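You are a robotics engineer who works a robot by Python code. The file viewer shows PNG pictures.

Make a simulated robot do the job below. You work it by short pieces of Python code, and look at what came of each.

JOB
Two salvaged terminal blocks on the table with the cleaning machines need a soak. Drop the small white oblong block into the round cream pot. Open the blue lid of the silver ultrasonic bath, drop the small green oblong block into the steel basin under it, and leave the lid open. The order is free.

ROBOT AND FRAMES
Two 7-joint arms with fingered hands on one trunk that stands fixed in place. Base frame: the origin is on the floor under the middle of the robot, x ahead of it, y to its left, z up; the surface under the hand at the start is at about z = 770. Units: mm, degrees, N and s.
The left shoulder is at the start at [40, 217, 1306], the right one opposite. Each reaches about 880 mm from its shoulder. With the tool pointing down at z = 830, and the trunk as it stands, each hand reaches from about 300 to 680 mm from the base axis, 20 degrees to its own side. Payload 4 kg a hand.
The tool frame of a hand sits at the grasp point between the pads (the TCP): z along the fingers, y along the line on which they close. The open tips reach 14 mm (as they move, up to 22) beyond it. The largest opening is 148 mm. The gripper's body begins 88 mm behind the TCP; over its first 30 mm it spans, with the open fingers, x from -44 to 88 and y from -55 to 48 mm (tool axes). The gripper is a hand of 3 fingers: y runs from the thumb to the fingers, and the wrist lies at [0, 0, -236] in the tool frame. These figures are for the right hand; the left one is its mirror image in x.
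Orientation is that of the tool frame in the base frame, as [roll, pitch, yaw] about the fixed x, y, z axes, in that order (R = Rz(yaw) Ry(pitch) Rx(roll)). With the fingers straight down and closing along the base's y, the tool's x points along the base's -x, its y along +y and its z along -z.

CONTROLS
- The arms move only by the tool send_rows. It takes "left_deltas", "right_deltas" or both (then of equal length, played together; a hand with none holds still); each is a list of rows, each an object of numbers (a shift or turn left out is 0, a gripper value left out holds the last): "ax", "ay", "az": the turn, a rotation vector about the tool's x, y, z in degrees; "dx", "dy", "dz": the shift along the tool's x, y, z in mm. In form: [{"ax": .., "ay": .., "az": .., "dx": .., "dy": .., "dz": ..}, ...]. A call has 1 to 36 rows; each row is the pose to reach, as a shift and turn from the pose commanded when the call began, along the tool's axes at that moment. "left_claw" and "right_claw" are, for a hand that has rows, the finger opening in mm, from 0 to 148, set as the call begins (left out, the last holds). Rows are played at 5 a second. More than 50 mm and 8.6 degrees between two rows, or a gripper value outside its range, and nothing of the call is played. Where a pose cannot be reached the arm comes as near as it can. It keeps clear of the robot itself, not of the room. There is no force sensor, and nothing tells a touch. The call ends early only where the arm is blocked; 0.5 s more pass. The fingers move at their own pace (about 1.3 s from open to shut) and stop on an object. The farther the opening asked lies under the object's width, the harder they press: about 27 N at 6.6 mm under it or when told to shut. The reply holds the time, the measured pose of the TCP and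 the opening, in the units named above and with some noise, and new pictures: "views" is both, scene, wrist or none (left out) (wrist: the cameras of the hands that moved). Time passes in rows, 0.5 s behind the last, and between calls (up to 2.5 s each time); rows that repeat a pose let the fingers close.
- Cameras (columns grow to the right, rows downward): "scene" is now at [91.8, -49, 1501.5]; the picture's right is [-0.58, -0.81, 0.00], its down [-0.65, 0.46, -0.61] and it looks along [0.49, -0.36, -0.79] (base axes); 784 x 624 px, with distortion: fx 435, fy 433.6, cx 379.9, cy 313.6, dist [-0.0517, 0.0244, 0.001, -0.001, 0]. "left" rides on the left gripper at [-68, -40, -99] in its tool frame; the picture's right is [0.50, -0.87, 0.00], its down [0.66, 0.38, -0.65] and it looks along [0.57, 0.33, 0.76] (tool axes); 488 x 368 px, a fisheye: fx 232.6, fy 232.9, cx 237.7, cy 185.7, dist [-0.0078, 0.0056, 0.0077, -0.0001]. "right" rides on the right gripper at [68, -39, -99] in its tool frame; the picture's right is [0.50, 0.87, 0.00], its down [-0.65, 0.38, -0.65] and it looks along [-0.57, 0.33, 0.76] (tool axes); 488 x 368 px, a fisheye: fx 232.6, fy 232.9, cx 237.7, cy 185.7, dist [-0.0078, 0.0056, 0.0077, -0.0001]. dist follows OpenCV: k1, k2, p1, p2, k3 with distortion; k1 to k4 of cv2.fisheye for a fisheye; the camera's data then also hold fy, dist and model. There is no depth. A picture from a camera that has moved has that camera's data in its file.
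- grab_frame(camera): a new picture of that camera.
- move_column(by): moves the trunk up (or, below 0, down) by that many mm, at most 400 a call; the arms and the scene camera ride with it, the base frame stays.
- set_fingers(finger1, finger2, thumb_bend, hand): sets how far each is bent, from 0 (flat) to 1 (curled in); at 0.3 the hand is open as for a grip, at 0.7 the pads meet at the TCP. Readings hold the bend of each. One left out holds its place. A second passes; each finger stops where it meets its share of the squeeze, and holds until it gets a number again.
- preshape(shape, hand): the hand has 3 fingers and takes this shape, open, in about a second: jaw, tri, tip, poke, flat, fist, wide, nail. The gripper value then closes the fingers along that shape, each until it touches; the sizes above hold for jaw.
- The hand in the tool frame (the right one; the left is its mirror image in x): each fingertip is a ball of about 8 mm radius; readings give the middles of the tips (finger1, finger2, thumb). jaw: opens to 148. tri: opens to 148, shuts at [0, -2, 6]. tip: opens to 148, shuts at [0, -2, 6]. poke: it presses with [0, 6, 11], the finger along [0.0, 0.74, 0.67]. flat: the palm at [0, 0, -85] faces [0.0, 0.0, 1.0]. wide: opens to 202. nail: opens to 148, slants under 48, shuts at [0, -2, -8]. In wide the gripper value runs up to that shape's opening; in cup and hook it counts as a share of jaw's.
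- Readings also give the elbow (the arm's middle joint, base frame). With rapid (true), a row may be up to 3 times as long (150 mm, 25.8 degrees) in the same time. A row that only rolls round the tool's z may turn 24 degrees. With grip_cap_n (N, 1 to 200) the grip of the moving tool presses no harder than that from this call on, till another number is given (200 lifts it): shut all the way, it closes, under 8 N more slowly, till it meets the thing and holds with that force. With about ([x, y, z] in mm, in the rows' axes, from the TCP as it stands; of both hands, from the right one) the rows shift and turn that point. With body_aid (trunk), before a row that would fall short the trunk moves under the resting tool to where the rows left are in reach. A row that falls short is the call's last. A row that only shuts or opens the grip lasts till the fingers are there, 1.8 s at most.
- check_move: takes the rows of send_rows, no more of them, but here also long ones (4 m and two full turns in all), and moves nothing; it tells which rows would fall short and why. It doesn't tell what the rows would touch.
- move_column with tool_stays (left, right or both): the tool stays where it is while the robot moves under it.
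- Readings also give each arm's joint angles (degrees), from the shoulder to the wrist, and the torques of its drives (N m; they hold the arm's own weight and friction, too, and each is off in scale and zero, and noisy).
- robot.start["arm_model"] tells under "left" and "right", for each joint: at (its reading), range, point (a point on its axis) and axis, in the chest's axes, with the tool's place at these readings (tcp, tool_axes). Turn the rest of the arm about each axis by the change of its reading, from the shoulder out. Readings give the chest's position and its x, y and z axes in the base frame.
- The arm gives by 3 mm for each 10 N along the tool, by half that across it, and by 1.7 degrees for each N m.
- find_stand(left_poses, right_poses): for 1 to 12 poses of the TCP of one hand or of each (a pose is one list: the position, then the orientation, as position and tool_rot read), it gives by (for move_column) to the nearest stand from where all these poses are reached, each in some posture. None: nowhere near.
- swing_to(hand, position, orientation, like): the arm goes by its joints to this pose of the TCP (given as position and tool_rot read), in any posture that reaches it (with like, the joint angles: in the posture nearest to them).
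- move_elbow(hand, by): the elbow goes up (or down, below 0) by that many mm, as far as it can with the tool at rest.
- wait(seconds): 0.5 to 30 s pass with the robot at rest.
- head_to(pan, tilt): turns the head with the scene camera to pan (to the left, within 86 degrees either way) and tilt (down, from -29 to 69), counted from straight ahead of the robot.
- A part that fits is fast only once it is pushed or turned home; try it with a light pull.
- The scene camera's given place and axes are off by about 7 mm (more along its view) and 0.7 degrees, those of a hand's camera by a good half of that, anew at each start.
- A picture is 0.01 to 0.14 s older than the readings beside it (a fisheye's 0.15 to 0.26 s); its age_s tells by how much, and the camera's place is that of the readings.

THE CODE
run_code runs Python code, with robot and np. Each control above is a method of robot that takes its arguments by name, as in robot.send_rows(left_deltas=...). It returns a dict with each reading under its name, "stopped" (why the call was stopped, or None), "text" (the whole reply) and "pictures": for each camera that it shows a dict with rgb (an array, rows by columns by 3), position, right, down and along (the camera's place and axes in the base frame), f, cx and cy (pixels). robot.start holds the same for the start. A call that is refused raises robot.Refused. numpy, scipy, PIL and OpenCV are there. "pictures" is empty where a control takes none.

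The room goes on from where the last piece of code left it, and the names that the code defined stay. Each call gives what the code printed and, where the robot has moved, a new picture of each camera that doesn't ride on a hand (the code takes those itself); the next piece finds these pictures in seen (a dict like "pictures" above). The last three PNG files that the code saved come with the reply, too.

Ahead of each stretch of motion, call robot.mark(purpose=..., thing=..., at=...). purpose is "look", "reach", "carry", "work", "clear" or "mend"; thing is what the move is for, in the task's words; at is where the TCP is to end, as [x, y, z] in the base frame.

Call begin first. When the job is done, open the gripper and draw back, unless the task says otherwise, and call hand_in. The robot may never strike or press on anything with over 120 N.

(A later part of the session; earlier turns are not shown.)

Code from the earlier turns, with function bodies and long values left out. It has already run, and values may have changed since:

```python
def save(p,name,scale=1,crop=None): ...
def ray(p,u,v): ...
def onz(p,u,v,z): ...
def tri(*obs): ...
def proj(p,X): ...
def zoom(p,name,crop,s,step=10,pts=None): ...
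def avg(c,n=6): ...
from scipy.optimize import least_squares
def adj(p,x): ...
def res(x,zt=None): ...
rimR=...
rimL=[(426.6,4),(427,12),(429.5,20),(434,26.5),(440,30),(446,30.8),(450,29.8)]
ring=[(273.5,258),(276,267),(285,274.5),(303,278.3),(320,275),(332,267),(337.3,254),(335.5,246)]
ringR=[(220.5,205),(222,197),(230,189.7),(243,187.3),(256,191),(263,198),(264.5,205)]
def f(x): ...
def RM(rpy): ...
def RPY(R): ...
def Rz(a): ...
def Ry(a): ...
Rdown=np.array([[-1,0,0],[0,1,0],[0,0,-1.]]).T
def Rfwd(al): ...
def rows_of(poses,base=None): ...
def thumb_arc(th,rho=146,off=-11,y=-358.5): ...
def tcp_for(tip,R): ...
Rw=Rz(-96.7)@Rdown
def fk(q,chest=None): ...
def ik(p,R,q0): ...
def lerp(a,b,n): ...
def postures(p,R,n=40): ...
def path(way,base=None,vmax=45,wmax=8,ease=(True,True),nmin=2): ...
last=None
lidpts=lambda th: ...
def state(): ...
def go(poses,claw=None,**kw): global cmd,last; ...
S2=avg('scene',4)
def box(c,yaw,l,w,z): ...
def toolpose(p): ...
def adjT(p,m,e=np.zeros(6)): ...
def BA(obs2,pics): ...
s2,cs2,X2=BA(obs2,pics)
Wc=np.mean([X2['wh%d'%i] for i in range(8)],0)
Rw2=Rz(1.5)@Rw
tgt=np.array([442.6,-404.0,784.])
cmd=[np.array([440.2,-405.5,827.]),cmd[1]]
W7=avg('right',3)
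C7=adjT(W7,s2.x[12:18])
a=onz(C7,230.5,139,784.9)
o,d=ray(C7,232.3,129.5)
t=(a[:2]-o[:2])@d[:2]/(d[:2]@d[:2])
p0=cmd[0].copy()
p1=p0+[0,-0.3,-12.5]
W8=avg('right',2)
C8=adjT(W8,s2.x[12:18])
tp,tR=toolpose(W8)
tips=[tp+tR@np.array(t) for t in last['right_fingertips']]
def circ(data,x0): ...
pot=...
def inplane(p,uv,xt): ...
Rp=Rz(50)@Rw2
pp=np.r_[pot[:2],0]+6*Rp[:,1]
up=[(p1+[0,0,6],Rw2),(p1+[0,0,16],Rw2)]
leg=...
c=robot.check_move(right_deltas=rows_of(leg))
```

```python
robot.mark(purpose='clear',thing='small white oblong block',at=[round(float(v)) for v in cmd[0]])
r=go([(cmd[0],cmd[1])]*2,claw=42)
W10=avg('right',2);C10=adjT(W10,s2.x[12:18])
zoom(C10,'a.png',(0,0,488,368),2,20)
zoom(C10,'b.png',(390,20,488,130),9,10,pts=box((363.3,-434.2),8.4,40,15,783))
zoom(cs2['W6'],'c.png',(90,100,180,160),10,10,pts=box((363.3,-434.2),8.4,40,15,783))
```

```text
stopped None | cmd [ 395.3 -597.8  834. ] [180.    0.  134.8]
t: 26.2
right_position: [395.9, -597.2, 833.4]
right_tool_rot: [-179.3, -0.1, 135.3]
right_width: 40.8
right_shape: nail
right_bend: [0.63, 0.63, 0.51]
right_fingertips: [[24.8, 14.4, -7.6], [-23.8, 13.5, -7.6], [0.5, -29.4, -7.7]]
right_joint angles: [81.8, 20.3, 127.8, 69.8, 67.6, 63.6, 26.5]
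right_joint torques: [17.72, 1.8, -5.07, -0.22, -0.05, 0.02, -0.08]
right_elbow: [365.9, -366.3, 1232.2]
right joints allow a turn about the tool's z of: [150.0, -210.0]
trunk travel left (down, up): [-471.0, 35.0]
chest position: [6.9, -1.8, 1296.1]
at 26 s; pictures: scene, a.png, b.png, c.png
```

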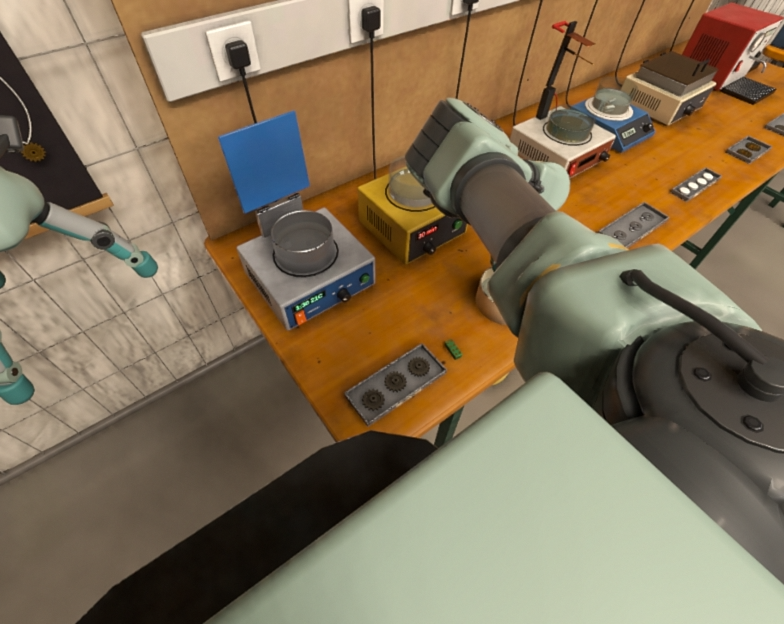

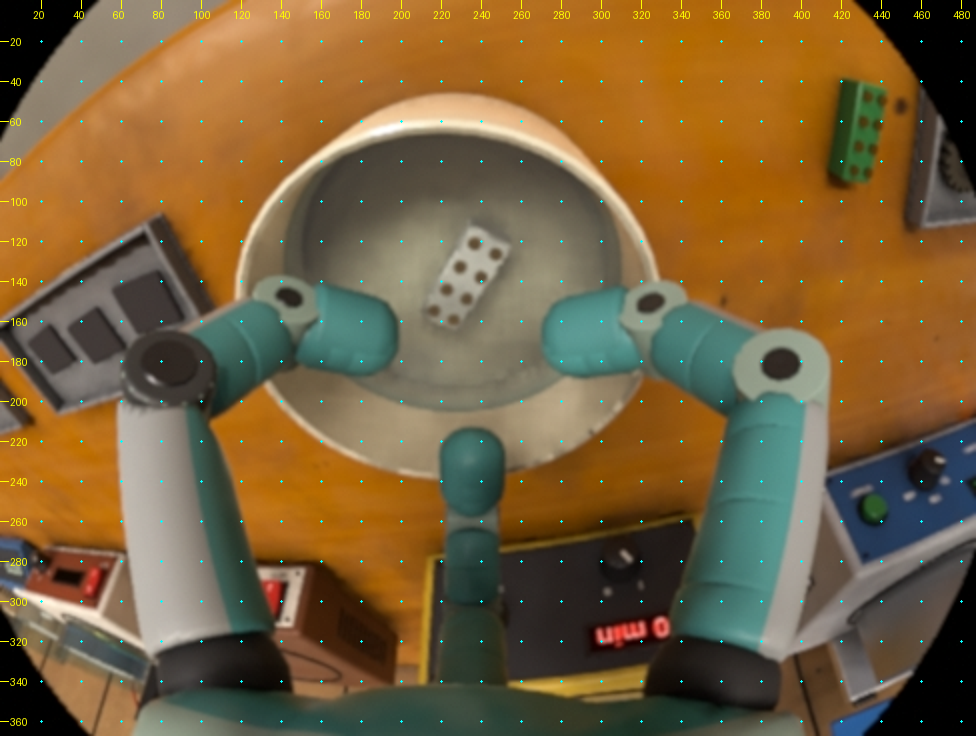

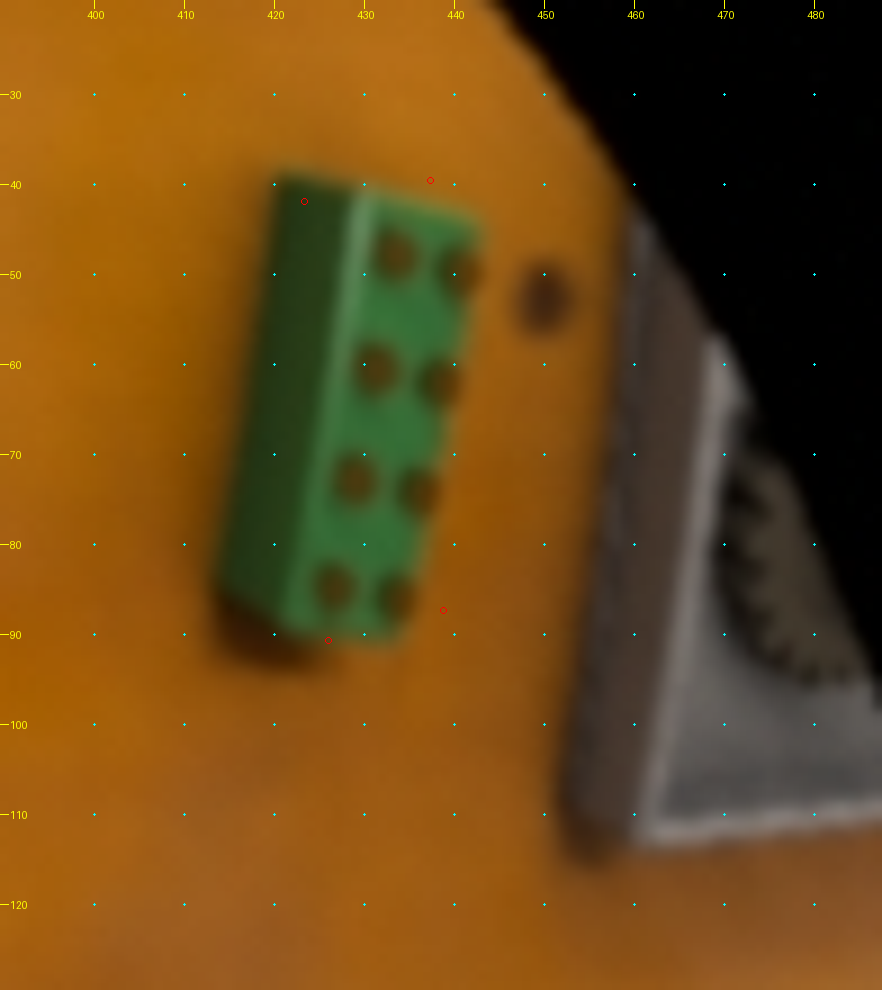

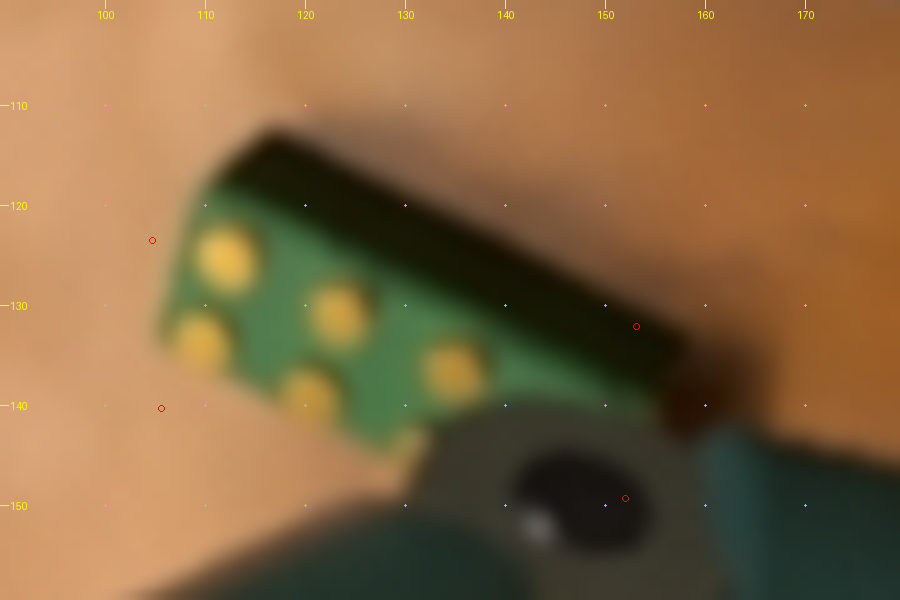

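```python
gl=[(440.3,49.5),(438.3,62),(436,74.2),(433.7,86)];gr=[(433.4,47.8),(431.2,60.6),(429,73),(426.7,84.7)]
for a,b in [(gl[0],(112.2,125.4)),(gl[1],(123.5,131)),(gl[2],(135,136.6)),(gr[0],(109.6,133.7)),(gr[1],(120.6,139.2))]:
    print(tri((C10,*a),(cs2['W6'],*b)))
print('spot',tri((C10,449.8,52.7),(cs2['W6'],131.3,88.7)),'tray',tri((C10,460.5,113),(cs2['W6'],199.5,104.5)),X2['tBR'])
for z in (782,784):
    G=np.array([onz(C10,*u,z) for u in gl+gr]);d=(G[3]-G[0])+(G[7]-G[4]);print(z,G.mean(0),np.degrees(np.arctan2(d[1],d[0])))
    print([onz(C10,*u,z).round(1) for u in [(429,40.5),(443,43),(434.5,91.5),(420.5,89.5)]])
print([onz(C10,*u,771).round(1) for u in [(420,38.5),(413,85)]],[onz(cs2['W6'],*u,771).round(1) for u in [(117,112),(158.5,133.5)]])
tp,tR=toolpose(W10)
def inplane(p,uv,xt):
    o,d=ray(p,*uv);o=tR.T@(o-tp);d=tR.T@d;return (o+d*(xt-o[0])/d[0]).round(1)
print('thumb joints open 42',inplane(C10,(144,148),8),inplane(C10,(84,181),9))
```

```text
(array([ 349.8, -427.9,  785. ]), [0.0, 0.0])
(array([ 359.8, -429.4,  785.2]), [0.0, 0.0])
(array([ 369.6, -431. ,  785.2]), [0.1, 0.1])
(array([ 348.5, -435.7,  785.1]), [0.1, 0.1])
(array([ 358.5, -437.4,  785.1]), [0.2, 0.2])
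spot (array([ 355.1, -401.6,  771.2]), [0.0, 0.0]) tray (array([ 407.2, -390.8,  785.7]), [0.0, 0.0]) [ 406.92660229 -391.2740376   783.1823536 ]
782 [ 365.0722534  -431.20114741  782.        ] -8.759637619244502
[array([ 343.6, -437.8,  782. ]), array([ 345.1, -422.1,  782. ]), array([ 385.9, -427.6,  782. ]), array([ 383.2, -444.3,  782. ])]
784 [ 364.47946185 -433.11481657  784.        ] -8.759637619244504
[array([ 343.3, -439.6,  784. ]), array([ 344.8, -424.1,  784. ]), array([ 385. , -429.5,  784. ]), array([ 382.4, -446. ,  784. ])]
[array([ 343.8, -437.8,  771. ]), array([ 383.2, -443.9,  771. ])] [array([ 346.6, -424.1,  771. ]), array([ 384.2, -431.1,  771. ])]
thumb joints open 42 [  8.  -49.6 -16.9] [  9.  -62.3 -47.6]
at 26 s; pictures: none, as the robot has not moved
```

```python
Rg2=Rz(-6.2)@Rdown
g0=np.array([365.8,-428.2,786.])
leg=path([([394,-588,856],Rz(3)@Rp),([378,-500,858],Rz(22)@Rp),([367,-434,822],Rz(-2)@Rg2),(g0,Rg2)],vmax=36)
c=robot.check_move(right_deltas=rows_of(leg+[(g0-[0,0,15],Rg2)]));print(c['text'],len(leg),[p.round() for p,R in leg])
if 'every row' in c['text']:
    robot.mark(purpose='reach',thing='small green oblong block',at=[366,-428,771])
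    r=go(leg)
    W11=avg('right',3);C11=adjT(W11,s2.x[12:18]);tp,tR=toolpose(W11);tips=[tp+tR@np.array(t) for t in last['right_fingertips']];print(tp,np.round(tips,1))
    gs=[np.array([364.1,-434.1,785.1])+Rz(-8.8)@[a,b,0] for a in (-15,-5,5,15) for b in (-4,4)]
    zoom(C11,'a.png',(110,60,360,260),4,10,pts=gs+[X2['tBR'],X2['tFR']]+tips)
```

```text
every row is in reach
right fingertips at the last pose, as now bent (base frame): [[343.0, -412.0, 779.0], [391.0, -417.0, 779.0], [363.0, -457.0, 779.0]] 9 [array([ 395., -593.,  850.]), array([ 392., -578.,  857.]), array([ 387., -547.,  858.]), array([ 380., -513.,  858.]), array([ 375., -482.,  855.]), array([ 370., -450.,  840.]), array([ 367., -433.,  819.]), array([ 366., -429.,  798.]), array([ 366., -428.,  786.])]
stopped None | cmd [ 365.8 -428.2  786. ] [-180.     0.   173.8]
t: 29.3
right_position: [365.4, -429.0, 785.6]
right_tool_rot: [-179.4, -0.4, 173.8]
right_width: 40.8
right_shape: nail
right_bend: [0.63, 0.63, 0.51]
right_fingertips: [[24.8, 14.4, -7.6], [-23.8, 13.5, -7.6], [0.5, -29.4, -7.7]]
right_joint angles: [75.6, -5.5, 127.6, 97.4, 96.1, 63.7, -25.5]
right_joint torques: [17.36, 1.67, -5.47, 2.15, 0.05, 0.15, -0.07]
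right_elbow: [390.0, -203.8, 1192.6]
right joints allow a turn about the tool's z of: [200.0, -150.0]
trunk travel left (down, up): [-471.0, 35.0]
chest position: [6.1, -0.6, 1302.0]
[ 365.27714364 -428.04615327  785.9003066 ] [[ 342.1 -411.1  793.5]
 [ 390.4 -417.   793.2]
 [ 361.8 -457.2  793.9]]
at 29 s; pictures: scene, a.png
```

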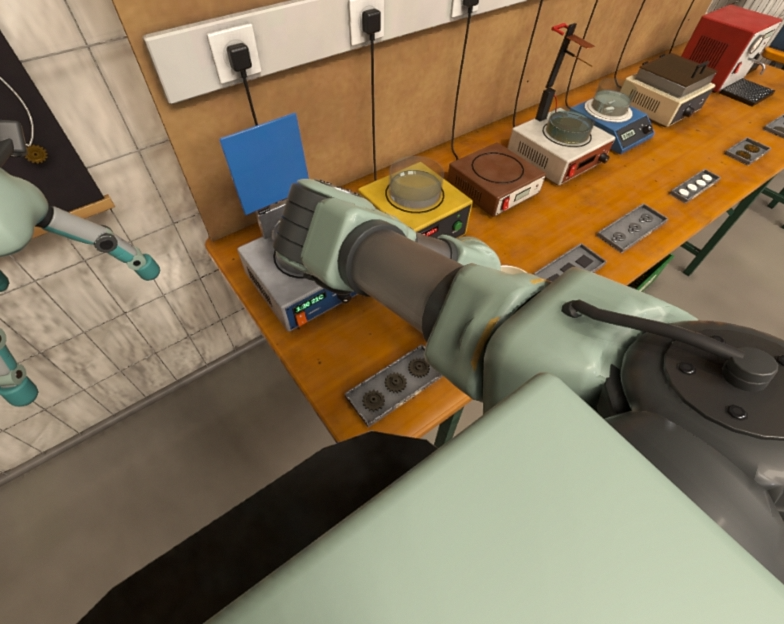

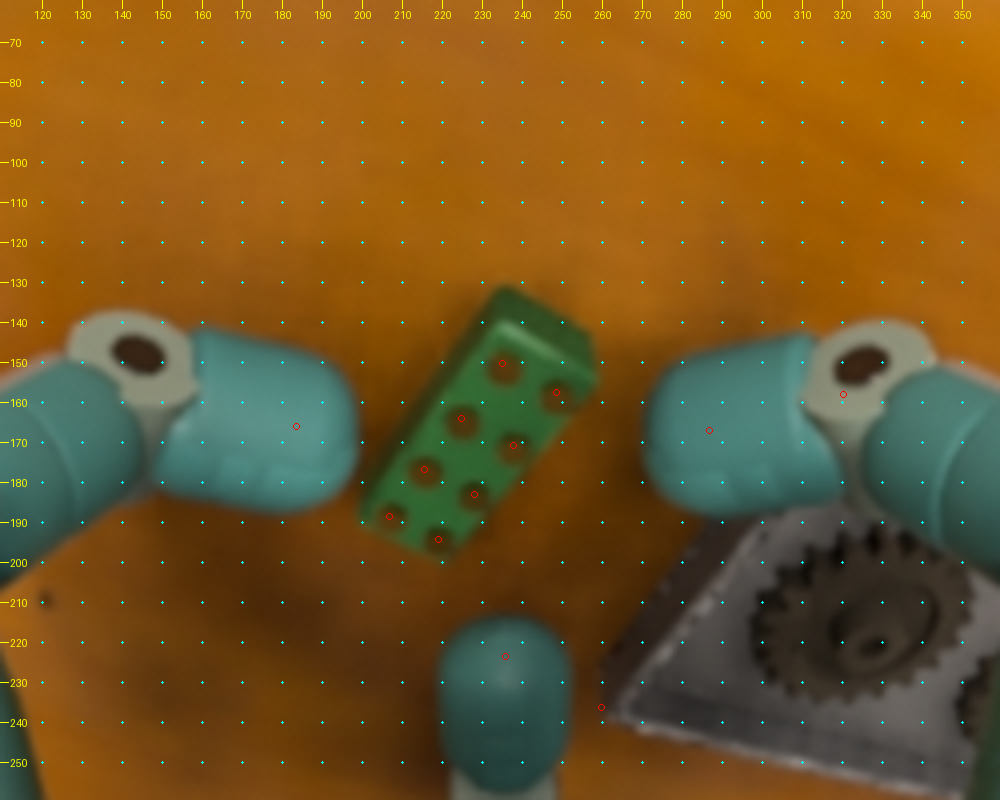

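```python
g1=g0+[0,0,-14.3]
r=go([(g0+(g1-g0)*f,Rg2) for f in (.45,.85,1.)])
r=go([(g1,Rg2)],claw=0,grip_cap_n=8)
W12=avg('right',2);C12=adjT(W12,s2.x[12:18]);tp,tR=toolpose(W12);tips=[tp+tR@np.array(t) for t in last['right_fingertips']];print(tp,np.round(tips,1))
zoom(C12,'a.png',(110,60,360,260),4,10,pts=gs+[X2['tBR'],X2['tFR']]+tips)
```

```text
stopped None | cmd [ 365.8 -428.2  771.7] [-180.     0.   173.8]
t: 30.4
right_position: [365.5, -428.9, 773.0]
right_tool_rot: [-179.3, -0.4, 173.8]
right_width: 40.8
right_shape: nail
right_bend: [0.63, 0.63, 0.51]
right_fingertips: [[24.8, 14.4, -7.6], [-23.8, 13.5, -7.6], [0.5, -29.4, -7.7]]
right_joint angles: [73.7, -5.3, 127.7, 95.1, 96.9, 63.1, -24.1]
right_joint torques: [16.67, 1.23, -5.56, 2.12, 0.08, -0.03, 0.02]
right_elbow: [382.1, -207.4, 1181.8]
right joints allow a turn about the tool's z of: [190.0, -150.0]
trunk travel left (down, up): [-471.0, 35.0]
chest position: [6.1, -0.6, 1302.0]
stopped None | cmd [ 365.8 -428.2  771.7] [-180.     0.   173.8]
t: 31.8
right_position: [365.8, -428.7, 773.0]
right_tool_rot: [-179.4, -0.4, 173.8]
right_width: 20.2
right_shape: nail
right_bend: [0.72, 0.71, 0.55]
right_fingertips: [[11.1, 6.7, -7.6], [-15.2, 8.7, -8.9], [0.1, -22.0, -8.0]]
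right_joint angles: [73.7, -5.3, 127.7, 95.0, 96.9, 63.1, -24.1]
right_joint torques: [16.99, 1.57, -5.32, 1.99, 0.04, 0.05, -0.08]
right_elbow: [385.3, -210.1, 1181.9]
right joints allow a turn about the tool's z of: [190.0, -150.0]
trunk travel left (down, up): [-471.0, 35.0]
chest position: [6.1, -0.6, 1302.0]
[ 365.891996   -427.49968156  772.28532858] [[ 355.6 -419.6  779.9]
 [ 382.  -420.3  781. ]
 [ 363.6 -449.3  780.5]]
at 32 s; pictures: scene, a.png
```

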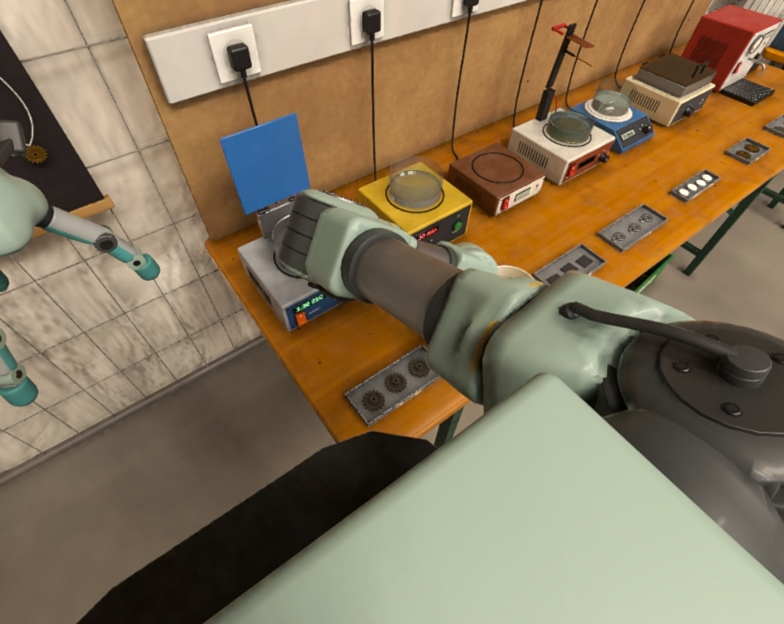

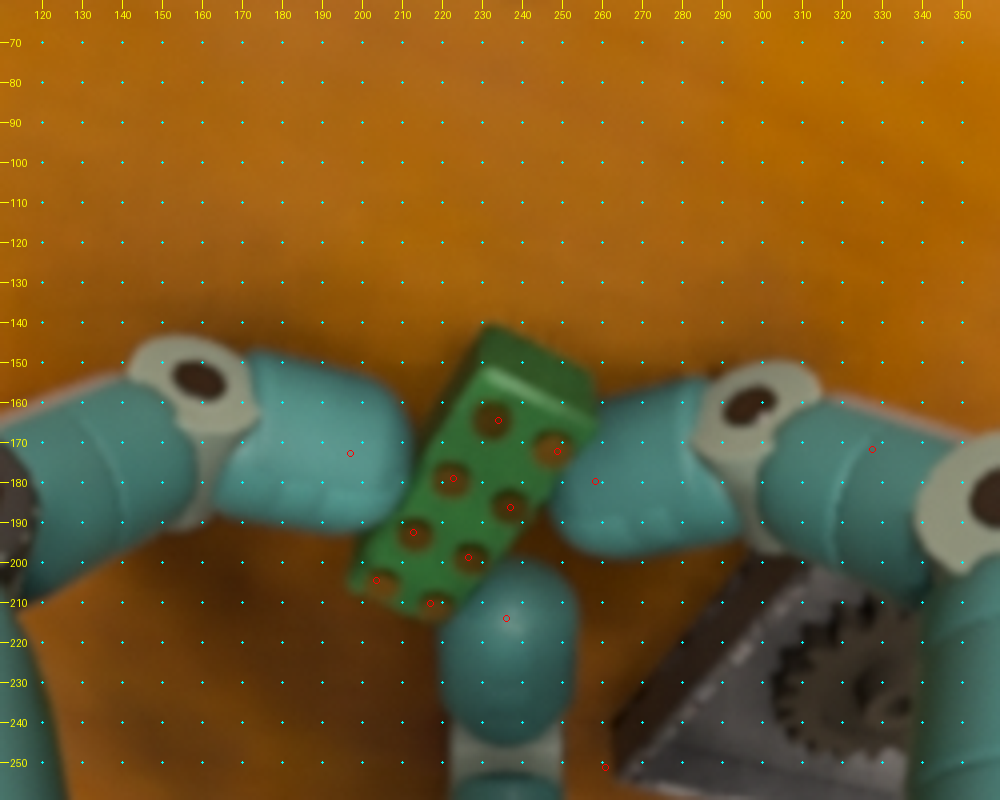

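```python
S3b=adj(avg('scene',1),s2.x[:6])
rimS=[(272,236),(275,245),(284,251.5),(300,254.5),(317,251),(328,243),(332.5,232),(329,222),(318,215),(303,213.3),(288,217),(277,225)]
S2b=adj(S2,s2.x[:6])
for z in (924,928):
    P=np.array([onz(S2b,*u,z) for u in rimS]);s=least_squares(lambda x:np.linalg.norm(P[:,:2]-x[:2],axis=1)-x[2],[690,-300,60]);print(z,s.x.round(1))
circ([(cs2['S'],ring),(cs2['R'],ringR)],[690,-300,860,60])
Rb=Ry(-15)@Rdown
bt=np.array([686,-295,938.])
robot.mark(purpose='carry',thing='small green oblong block',at=[686,-295,938])
r=go([(g1+[0,0,d],Rg2) for d in (5,13,22,30)])
W13=avg('right',2);zoom(W13,'a.png',(110,60,360,260),4,10)
```

```text
924 [ 683.8 -302.1   59.1]
928 [ 679.6 -300.3   58.7]
[ 684.4 -301.9  862.7   65.7] [ 0.1  0.4 -0.2 -0.3  0.6  1.2 -0.1 -0.1 -0.7 -0.2  1.  -0.2 -1.6 -1.
  1.1]
stopped None | cmd [ 365.8 -428.2  801.7] [-180.     0.   173.8]
t: 33.2
right_position: [366.9, -427.8, 801.6]
right_tool_rot: [-179.4, -0.4, 174.4]
right_width: 16.6
right_shape: nail
right_bend: [0.74, 0.73, 0.56]
right_fingertips: [[9.3, 7.3, -9.6], [-8.1, 6.3, -9.9], [0.4, -22.0, -9.0]]
right_joint angles: [77.2, -6.3, 126.6, 99.5, 94.6, 65.1, -26.4]
right_joint torques: [17.75, 1.48, -5.03, 2.06, -0.04, 0.11, -0.1]
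right_elbow: [392.3, -199.5, 1201.5]
right joints allow a turn about the tool's z of: [200.0, -140.0]
trunk travel left (down, up): [-471.0, 35.0]
chest position: [6.1, -0.7, 1302.0]
at 33 s; pictures: scene, a.png
```

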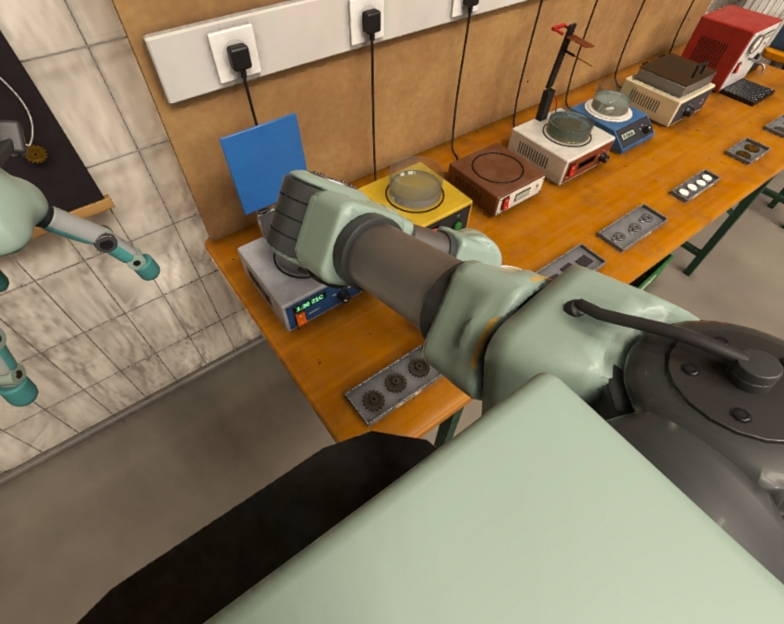

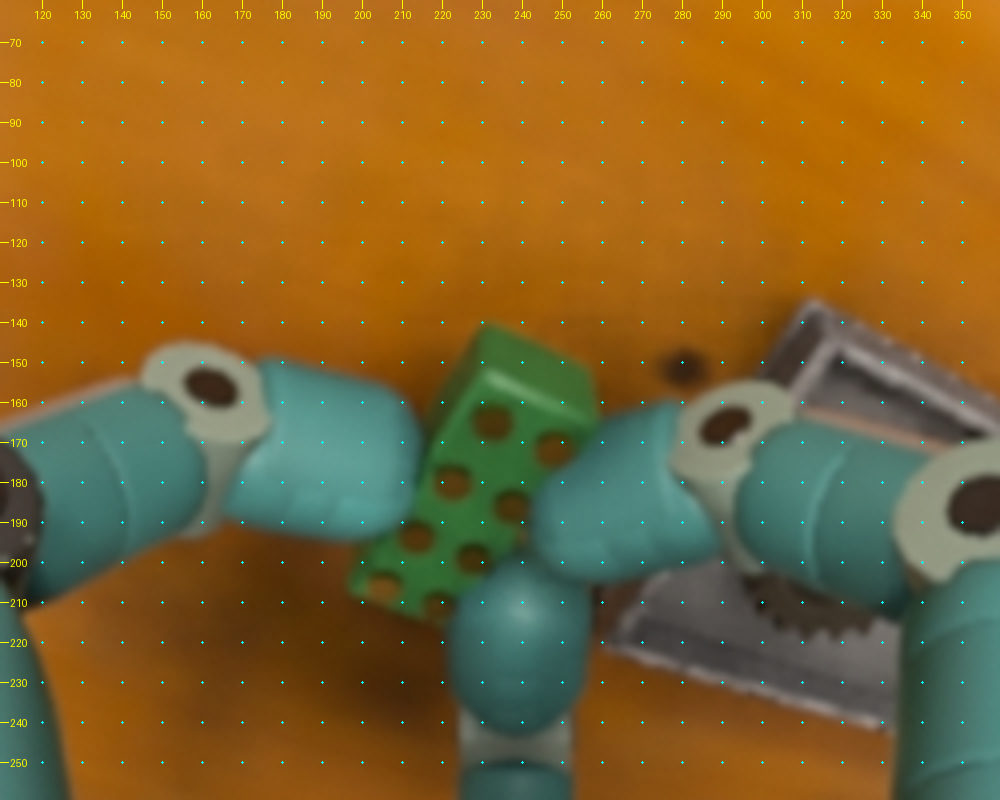

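```python
Rb=Ry(-16)@Rg2
bt=np.array([686,-295,939.])
leg=path([([388,-420,862],Ry(-1)@Rg2),([480,-378,945],Ry(-6)@Rg2),([600,-326,976],Ry(-13)@Rg2),([674,-299,962],Rb),(bt,Rb)],vmax=36)
c=robot.check_move(right_deltas=rows_of(leg));print(c['text'],len(leg),[p.round() for p,R in leg])
if 'every row' in c['text']:
    r=go(leg)
    W14=avg('right',2);C14=adjT(W14,s2.x[12:18])
    zoom(C14,'a.png',(0,0,488,368),2,20,pts=[[685+60*np.cos(a),-302+60*np.sin(a),924] for a in np.arange(0,6.28,.3)])
```

```text
every row is in reach
right fingertips at the last pose, as now bent (base frame): [[676.0, -284.0, 942.0], [693.0, -285.0, 948.0], [682.0, -312.0, 943.0]] 14 [array([ 370., -427.,  818.]), array([ 380., -423.,  845.]), array([ 395., -417.,  874.]), array([ 418., -407.,  900.]), array([ 444., -394.,  924.]), array([ 473., -381.,  942.]), array([ 501., -368.,  954.]), array([ 533., -354.,  965.]), array([ 565., -340.,  973.]), array([ 598., -327.,  976.]), array([ 634., -313.,  973.]), array([ 667., -302.,  965.]), array([ 681., -297.,  952.]), array([ 686., -295.,  939.])]
stopped None | cmd [ 686. -295.  939.] [178.2  15.9 173.6]
t: 36.7
right_position: [687.5, -291.2, 935.6]
right_tool_rot: [178.6, 15.6, 174.0]
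right_width: 16.6
right_shape: nail
right_bend: [0.74, 0.74, 0.56]
right_fingertips: [[6.7, 6.9, -10.3], [-7.6, 7.0, -11.0], [0.4, -22.0, -9.0]]
right_joint angles: [85.0, -15.3, 111.1, 55.5, 74.5, 66.8, 32.8]
right_joint torques: [23.49, -0.09, -4.68, -0.29, 0.06, -0.11, -0.06]
right_elbow: [395.1, -148.0, 1260.4]
right joints allow a turn about the tool's z of: [140.0, -220.0]
trunk travel left (down, up): [-471.0, 35.0]
chest position: [6.5, 0.5, 1303.9]
at 37 s; pictures: scene, a.png
```

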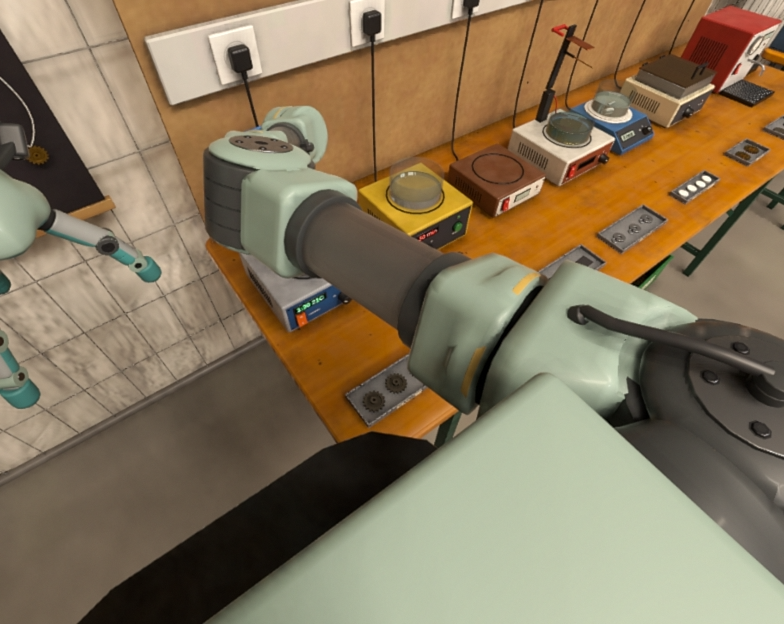

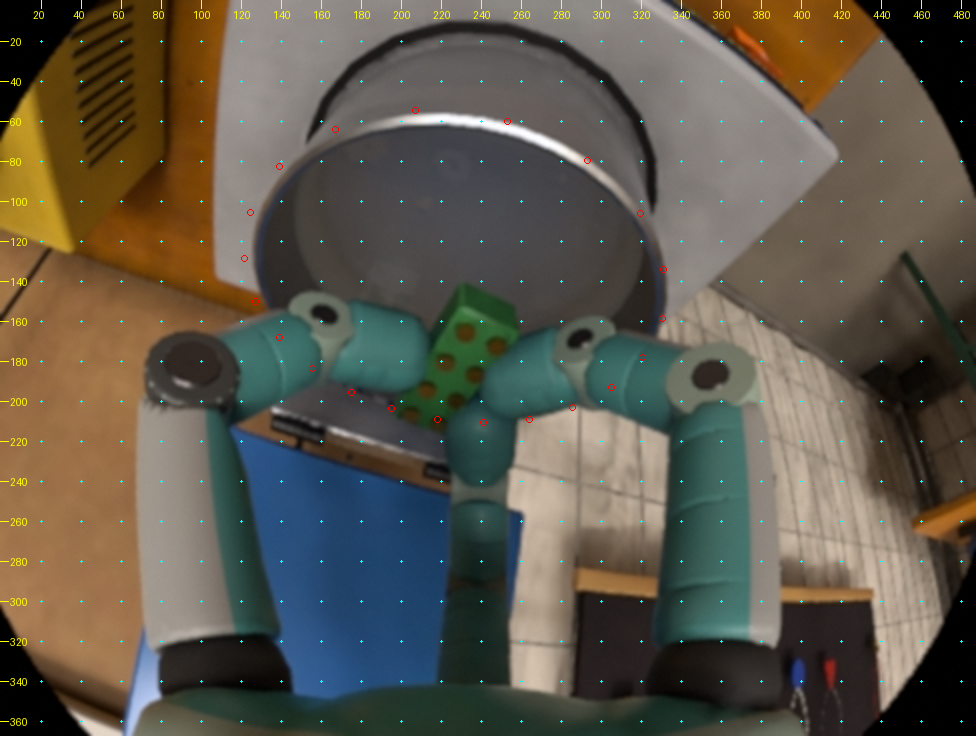

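```python
robot.mark(purpose='clear',thing='small green oblong block',at=[686,-295,939])
r=go([(cmd[0],cmd[1])]*2,claw=42)
W15=avg('right',2);zoom(W15,'a.png',(0,0,488,368),2,20)
```

```text
stopped None | cmd [ 686. -295.  939.] [178.2  15.9 173.6]
t: 38.1
right_position: [687.5, -291.2, 935.6]
right_tool_rot: [178.6, 15.6, 174.0]
right_width: 40.5
right_shape: nail
right_bend: [0.63, 0.63, 0.51]
right_fingertips: [[24.8, 13.4, -8.0], [-23.9, 14.6, -7.3], [0.7, -28.6, -8.6]]
right_joint angles: [85.0, -15.3, 111.1, 55.6, 74.5, 66.7, 32.8]
right_joint torques: [23.7, 0.05, -4.97, -0.75, 0.04, -0.08, -0.14]
right_elbow: [397.4, -147.6, 1262.2]
right joints allow a turn about the tool's z of: [140.0, -220.0]
trunk travel left (down, up): [-471.0, 35.0]
chest position: [6.5, 0.4, 1303.9]
at 38 s; pictures: scene, a.png
```

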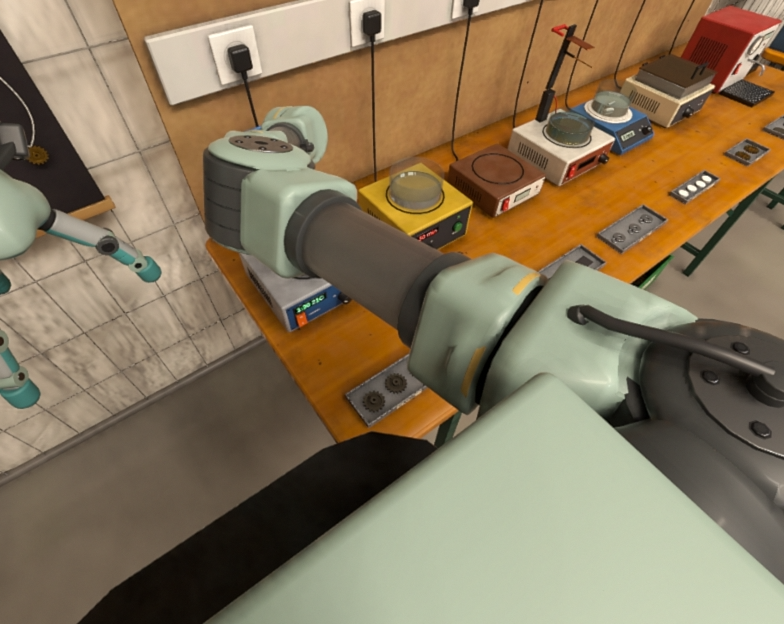

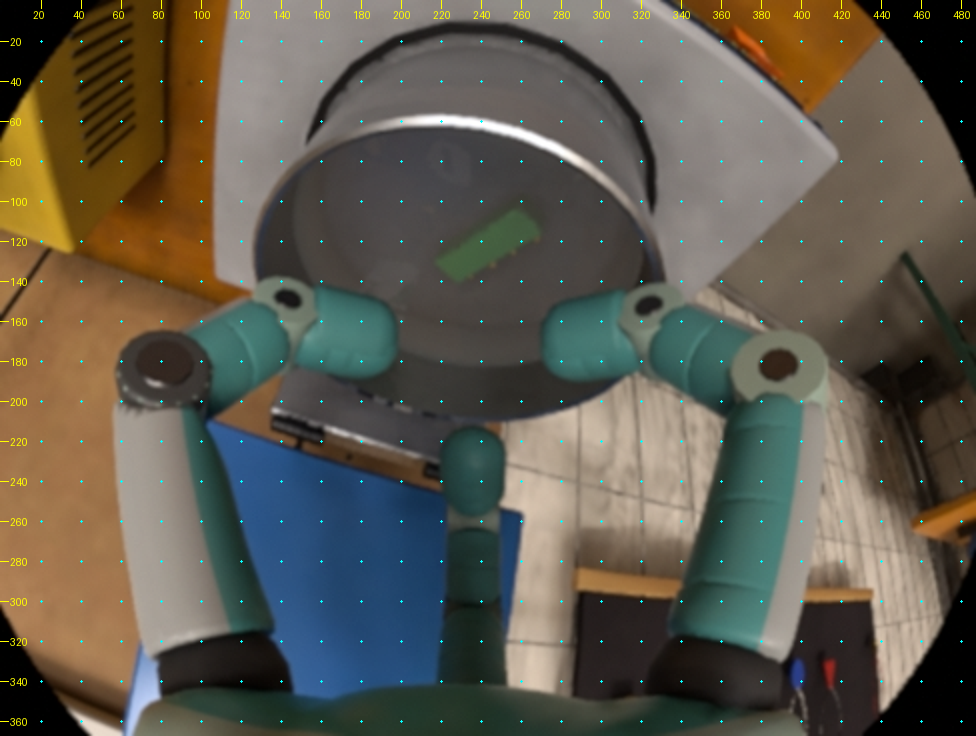

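```python
end=np.array([450,-450,1080.])
a=[(bt+[-3,0,15],Rb),(bt+[-12,-2,45],Rb),(bt+[-30,-10,72],Ry(2)@Rb)]
b=path([([570,-365,1060],Ry(8)@Rb),(end,Rg2)],base=a[-1],ease=(False,True))
c=robot.check_move(right_deltas=rows_of(a+b));print(c['text'])
if 'every row' in c['text']:
    robot.mark(purpose='clear',thing='small green oblong block',at=[450,-450,1080])
    r=go(a); r=go(b,claw=148)
    W16=avg('right',3);C16=adjT(W16,s2.x[12:18]);S16=adj(avg('scene',3),s2.x[:6])
    zoom(C16,'a.png',(0,0,488,368),2,20,pts=[X2[k] for k in ('tBR','tFR','tBL','tFL','body FL top','body FR top')]+[[pot[0]+pot[3]*np.cos(t),pot[1]+pot[3]*np.sin(t),pot[2]] for t in np.arange(0,6.28,.6)])
    zoom(S16,'b.png',(200,100,480,440),3,20,pts=lidpts(95)[:4]+[X2[k] for k in ('tBR','tFR','tBL','tFL','body FL top','body FR top')])
```

```text
every row is in reach
right fingertips at the last pose, as now bent (base frame): [[429.0, -431.0, 1087.0], [477.0, -436.0, 1087.0], [449.0, -476.0, 1088.0]]
stopped None | cmd [ 656. -305. 1011.] [178.5  13.9 173.6]
t: 39.3
right_position: [655.6, -300.1, 1007.0]
right_tool_rot: [178.7, 13.8, 174.1]
right_width: 40.6
right_shape: nail
right_bend: [0.63, 0.63, 0.52]
right_fingertips: [[24.8, 13.4, -8.0], [-25.4, 13.7, -7.5], [0.7, -28.6, -8.6]]
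right_joint angles: [94.5, -19.4, 112.1, 70.0, 69.4, 74.2, 22.7]
right_joint torques: [21.85, 1.32, -6.16, -1.1, -0.01, 0.0, -0.03]
right_elbow: [392.4, -123.3, 1316.3]
right joints allow a turn about the tool's z of: [150.0, -210.0]
trunk travel left (down, up): [-471.0, 35.0]
chest position: [6.1, 0.2, 1302.5]
stopped None | cmd [ 450. -450. 1080.] [-180.     0.   173.8]
t: 41.3
right_position: [451.3, -449.1, 1077.3]
right_tool_rot: [-179.7, -0.3, 174.3]
right_width: 147.6
right_shape: nail
right_bend: [0.3, 0.3, 0.3]
right_fingertips: [[71.5, 41.2, 6.2], [-70.8, 41.1, 6.7], [0.0, -81.8, 5.9]]
right_joint angles: [110.0, -8.0, 113.9, 99.0, 49.6, 79.2, -9.9]
right_joint torques: [18.95, -1.31, -5.88, -2.01, -0.14, 0.08, -0.05]
right_elbow: [384.8, -191.9, 1413.3]
right joints allow a turn about the tool's z of: [230.0, -200.0]
trunk travel left (down, up): [-471.0, 35.0]
chest position: [5.3, -0.2, 1299.2]
at 41 s; pictures: scene, a.png, b.png
```

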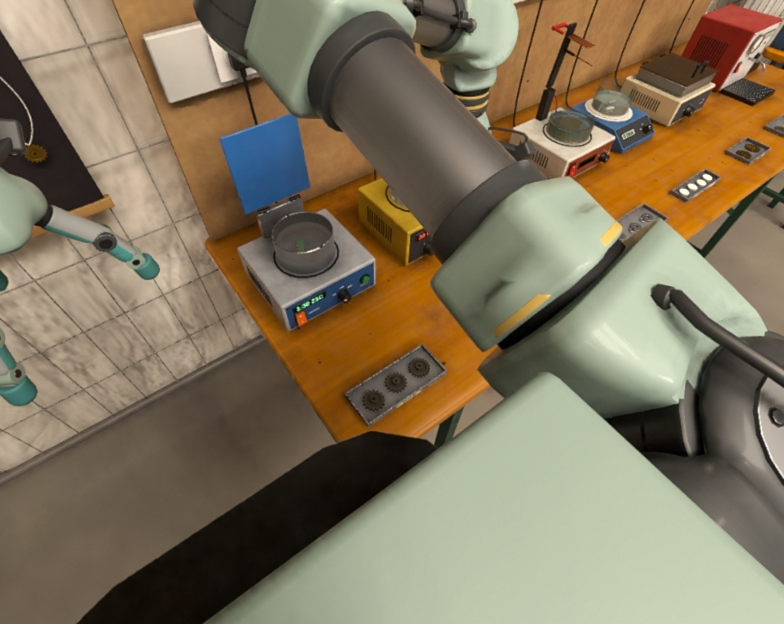

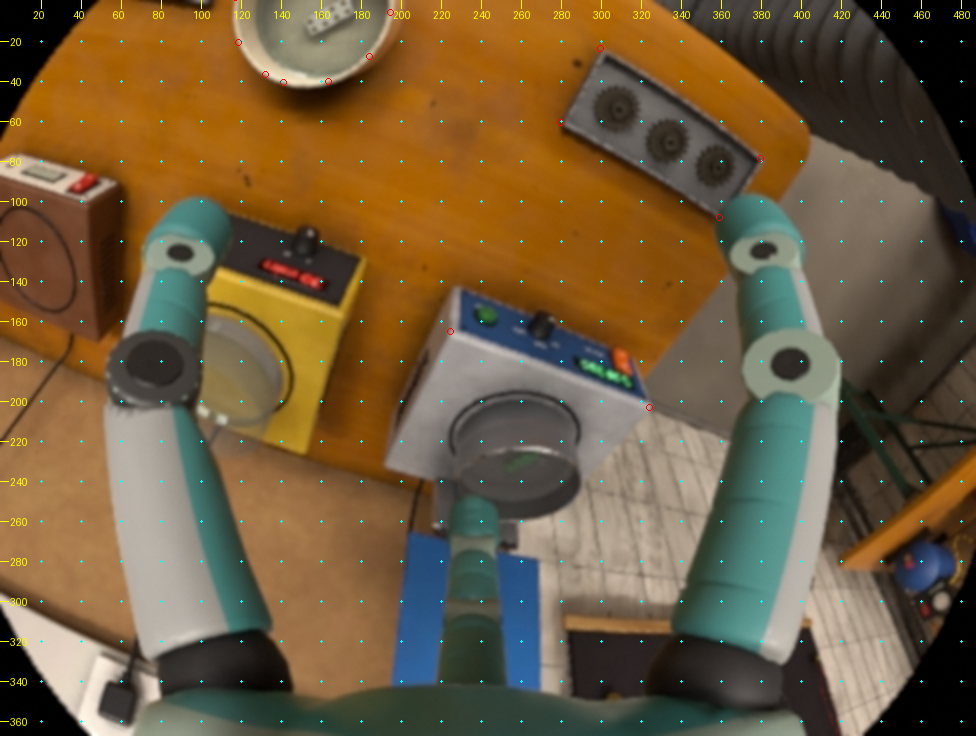

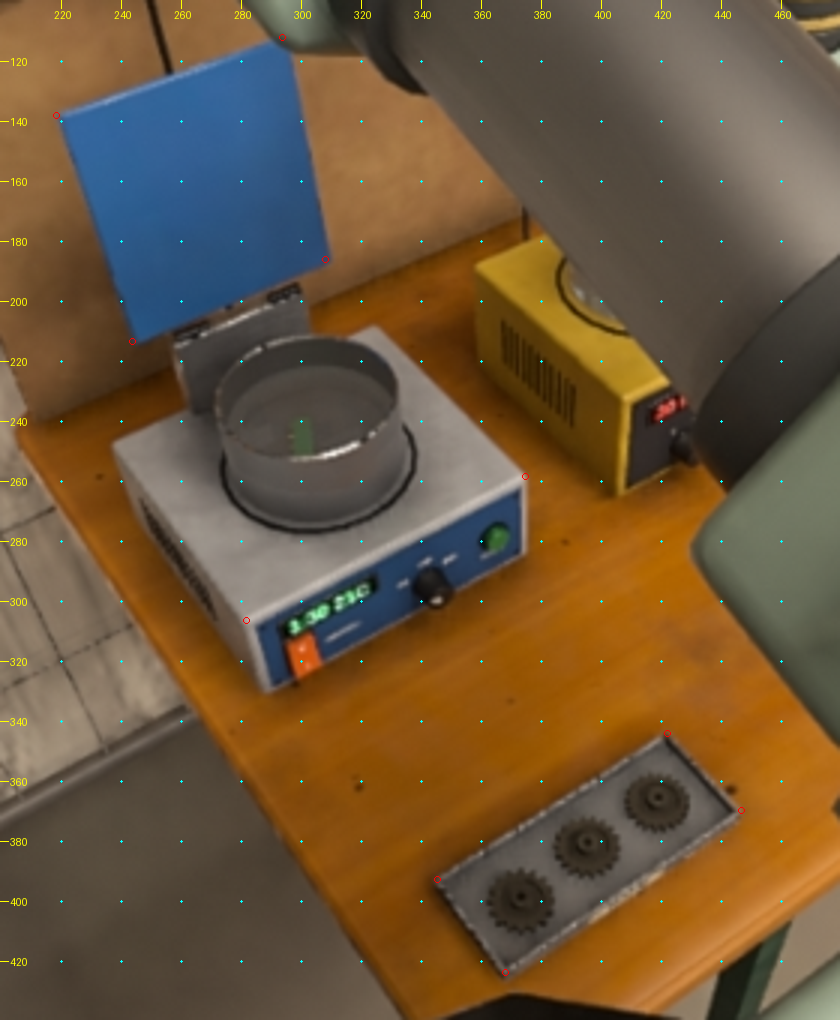

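Request:
hand_in()

```text
Handed in.
```

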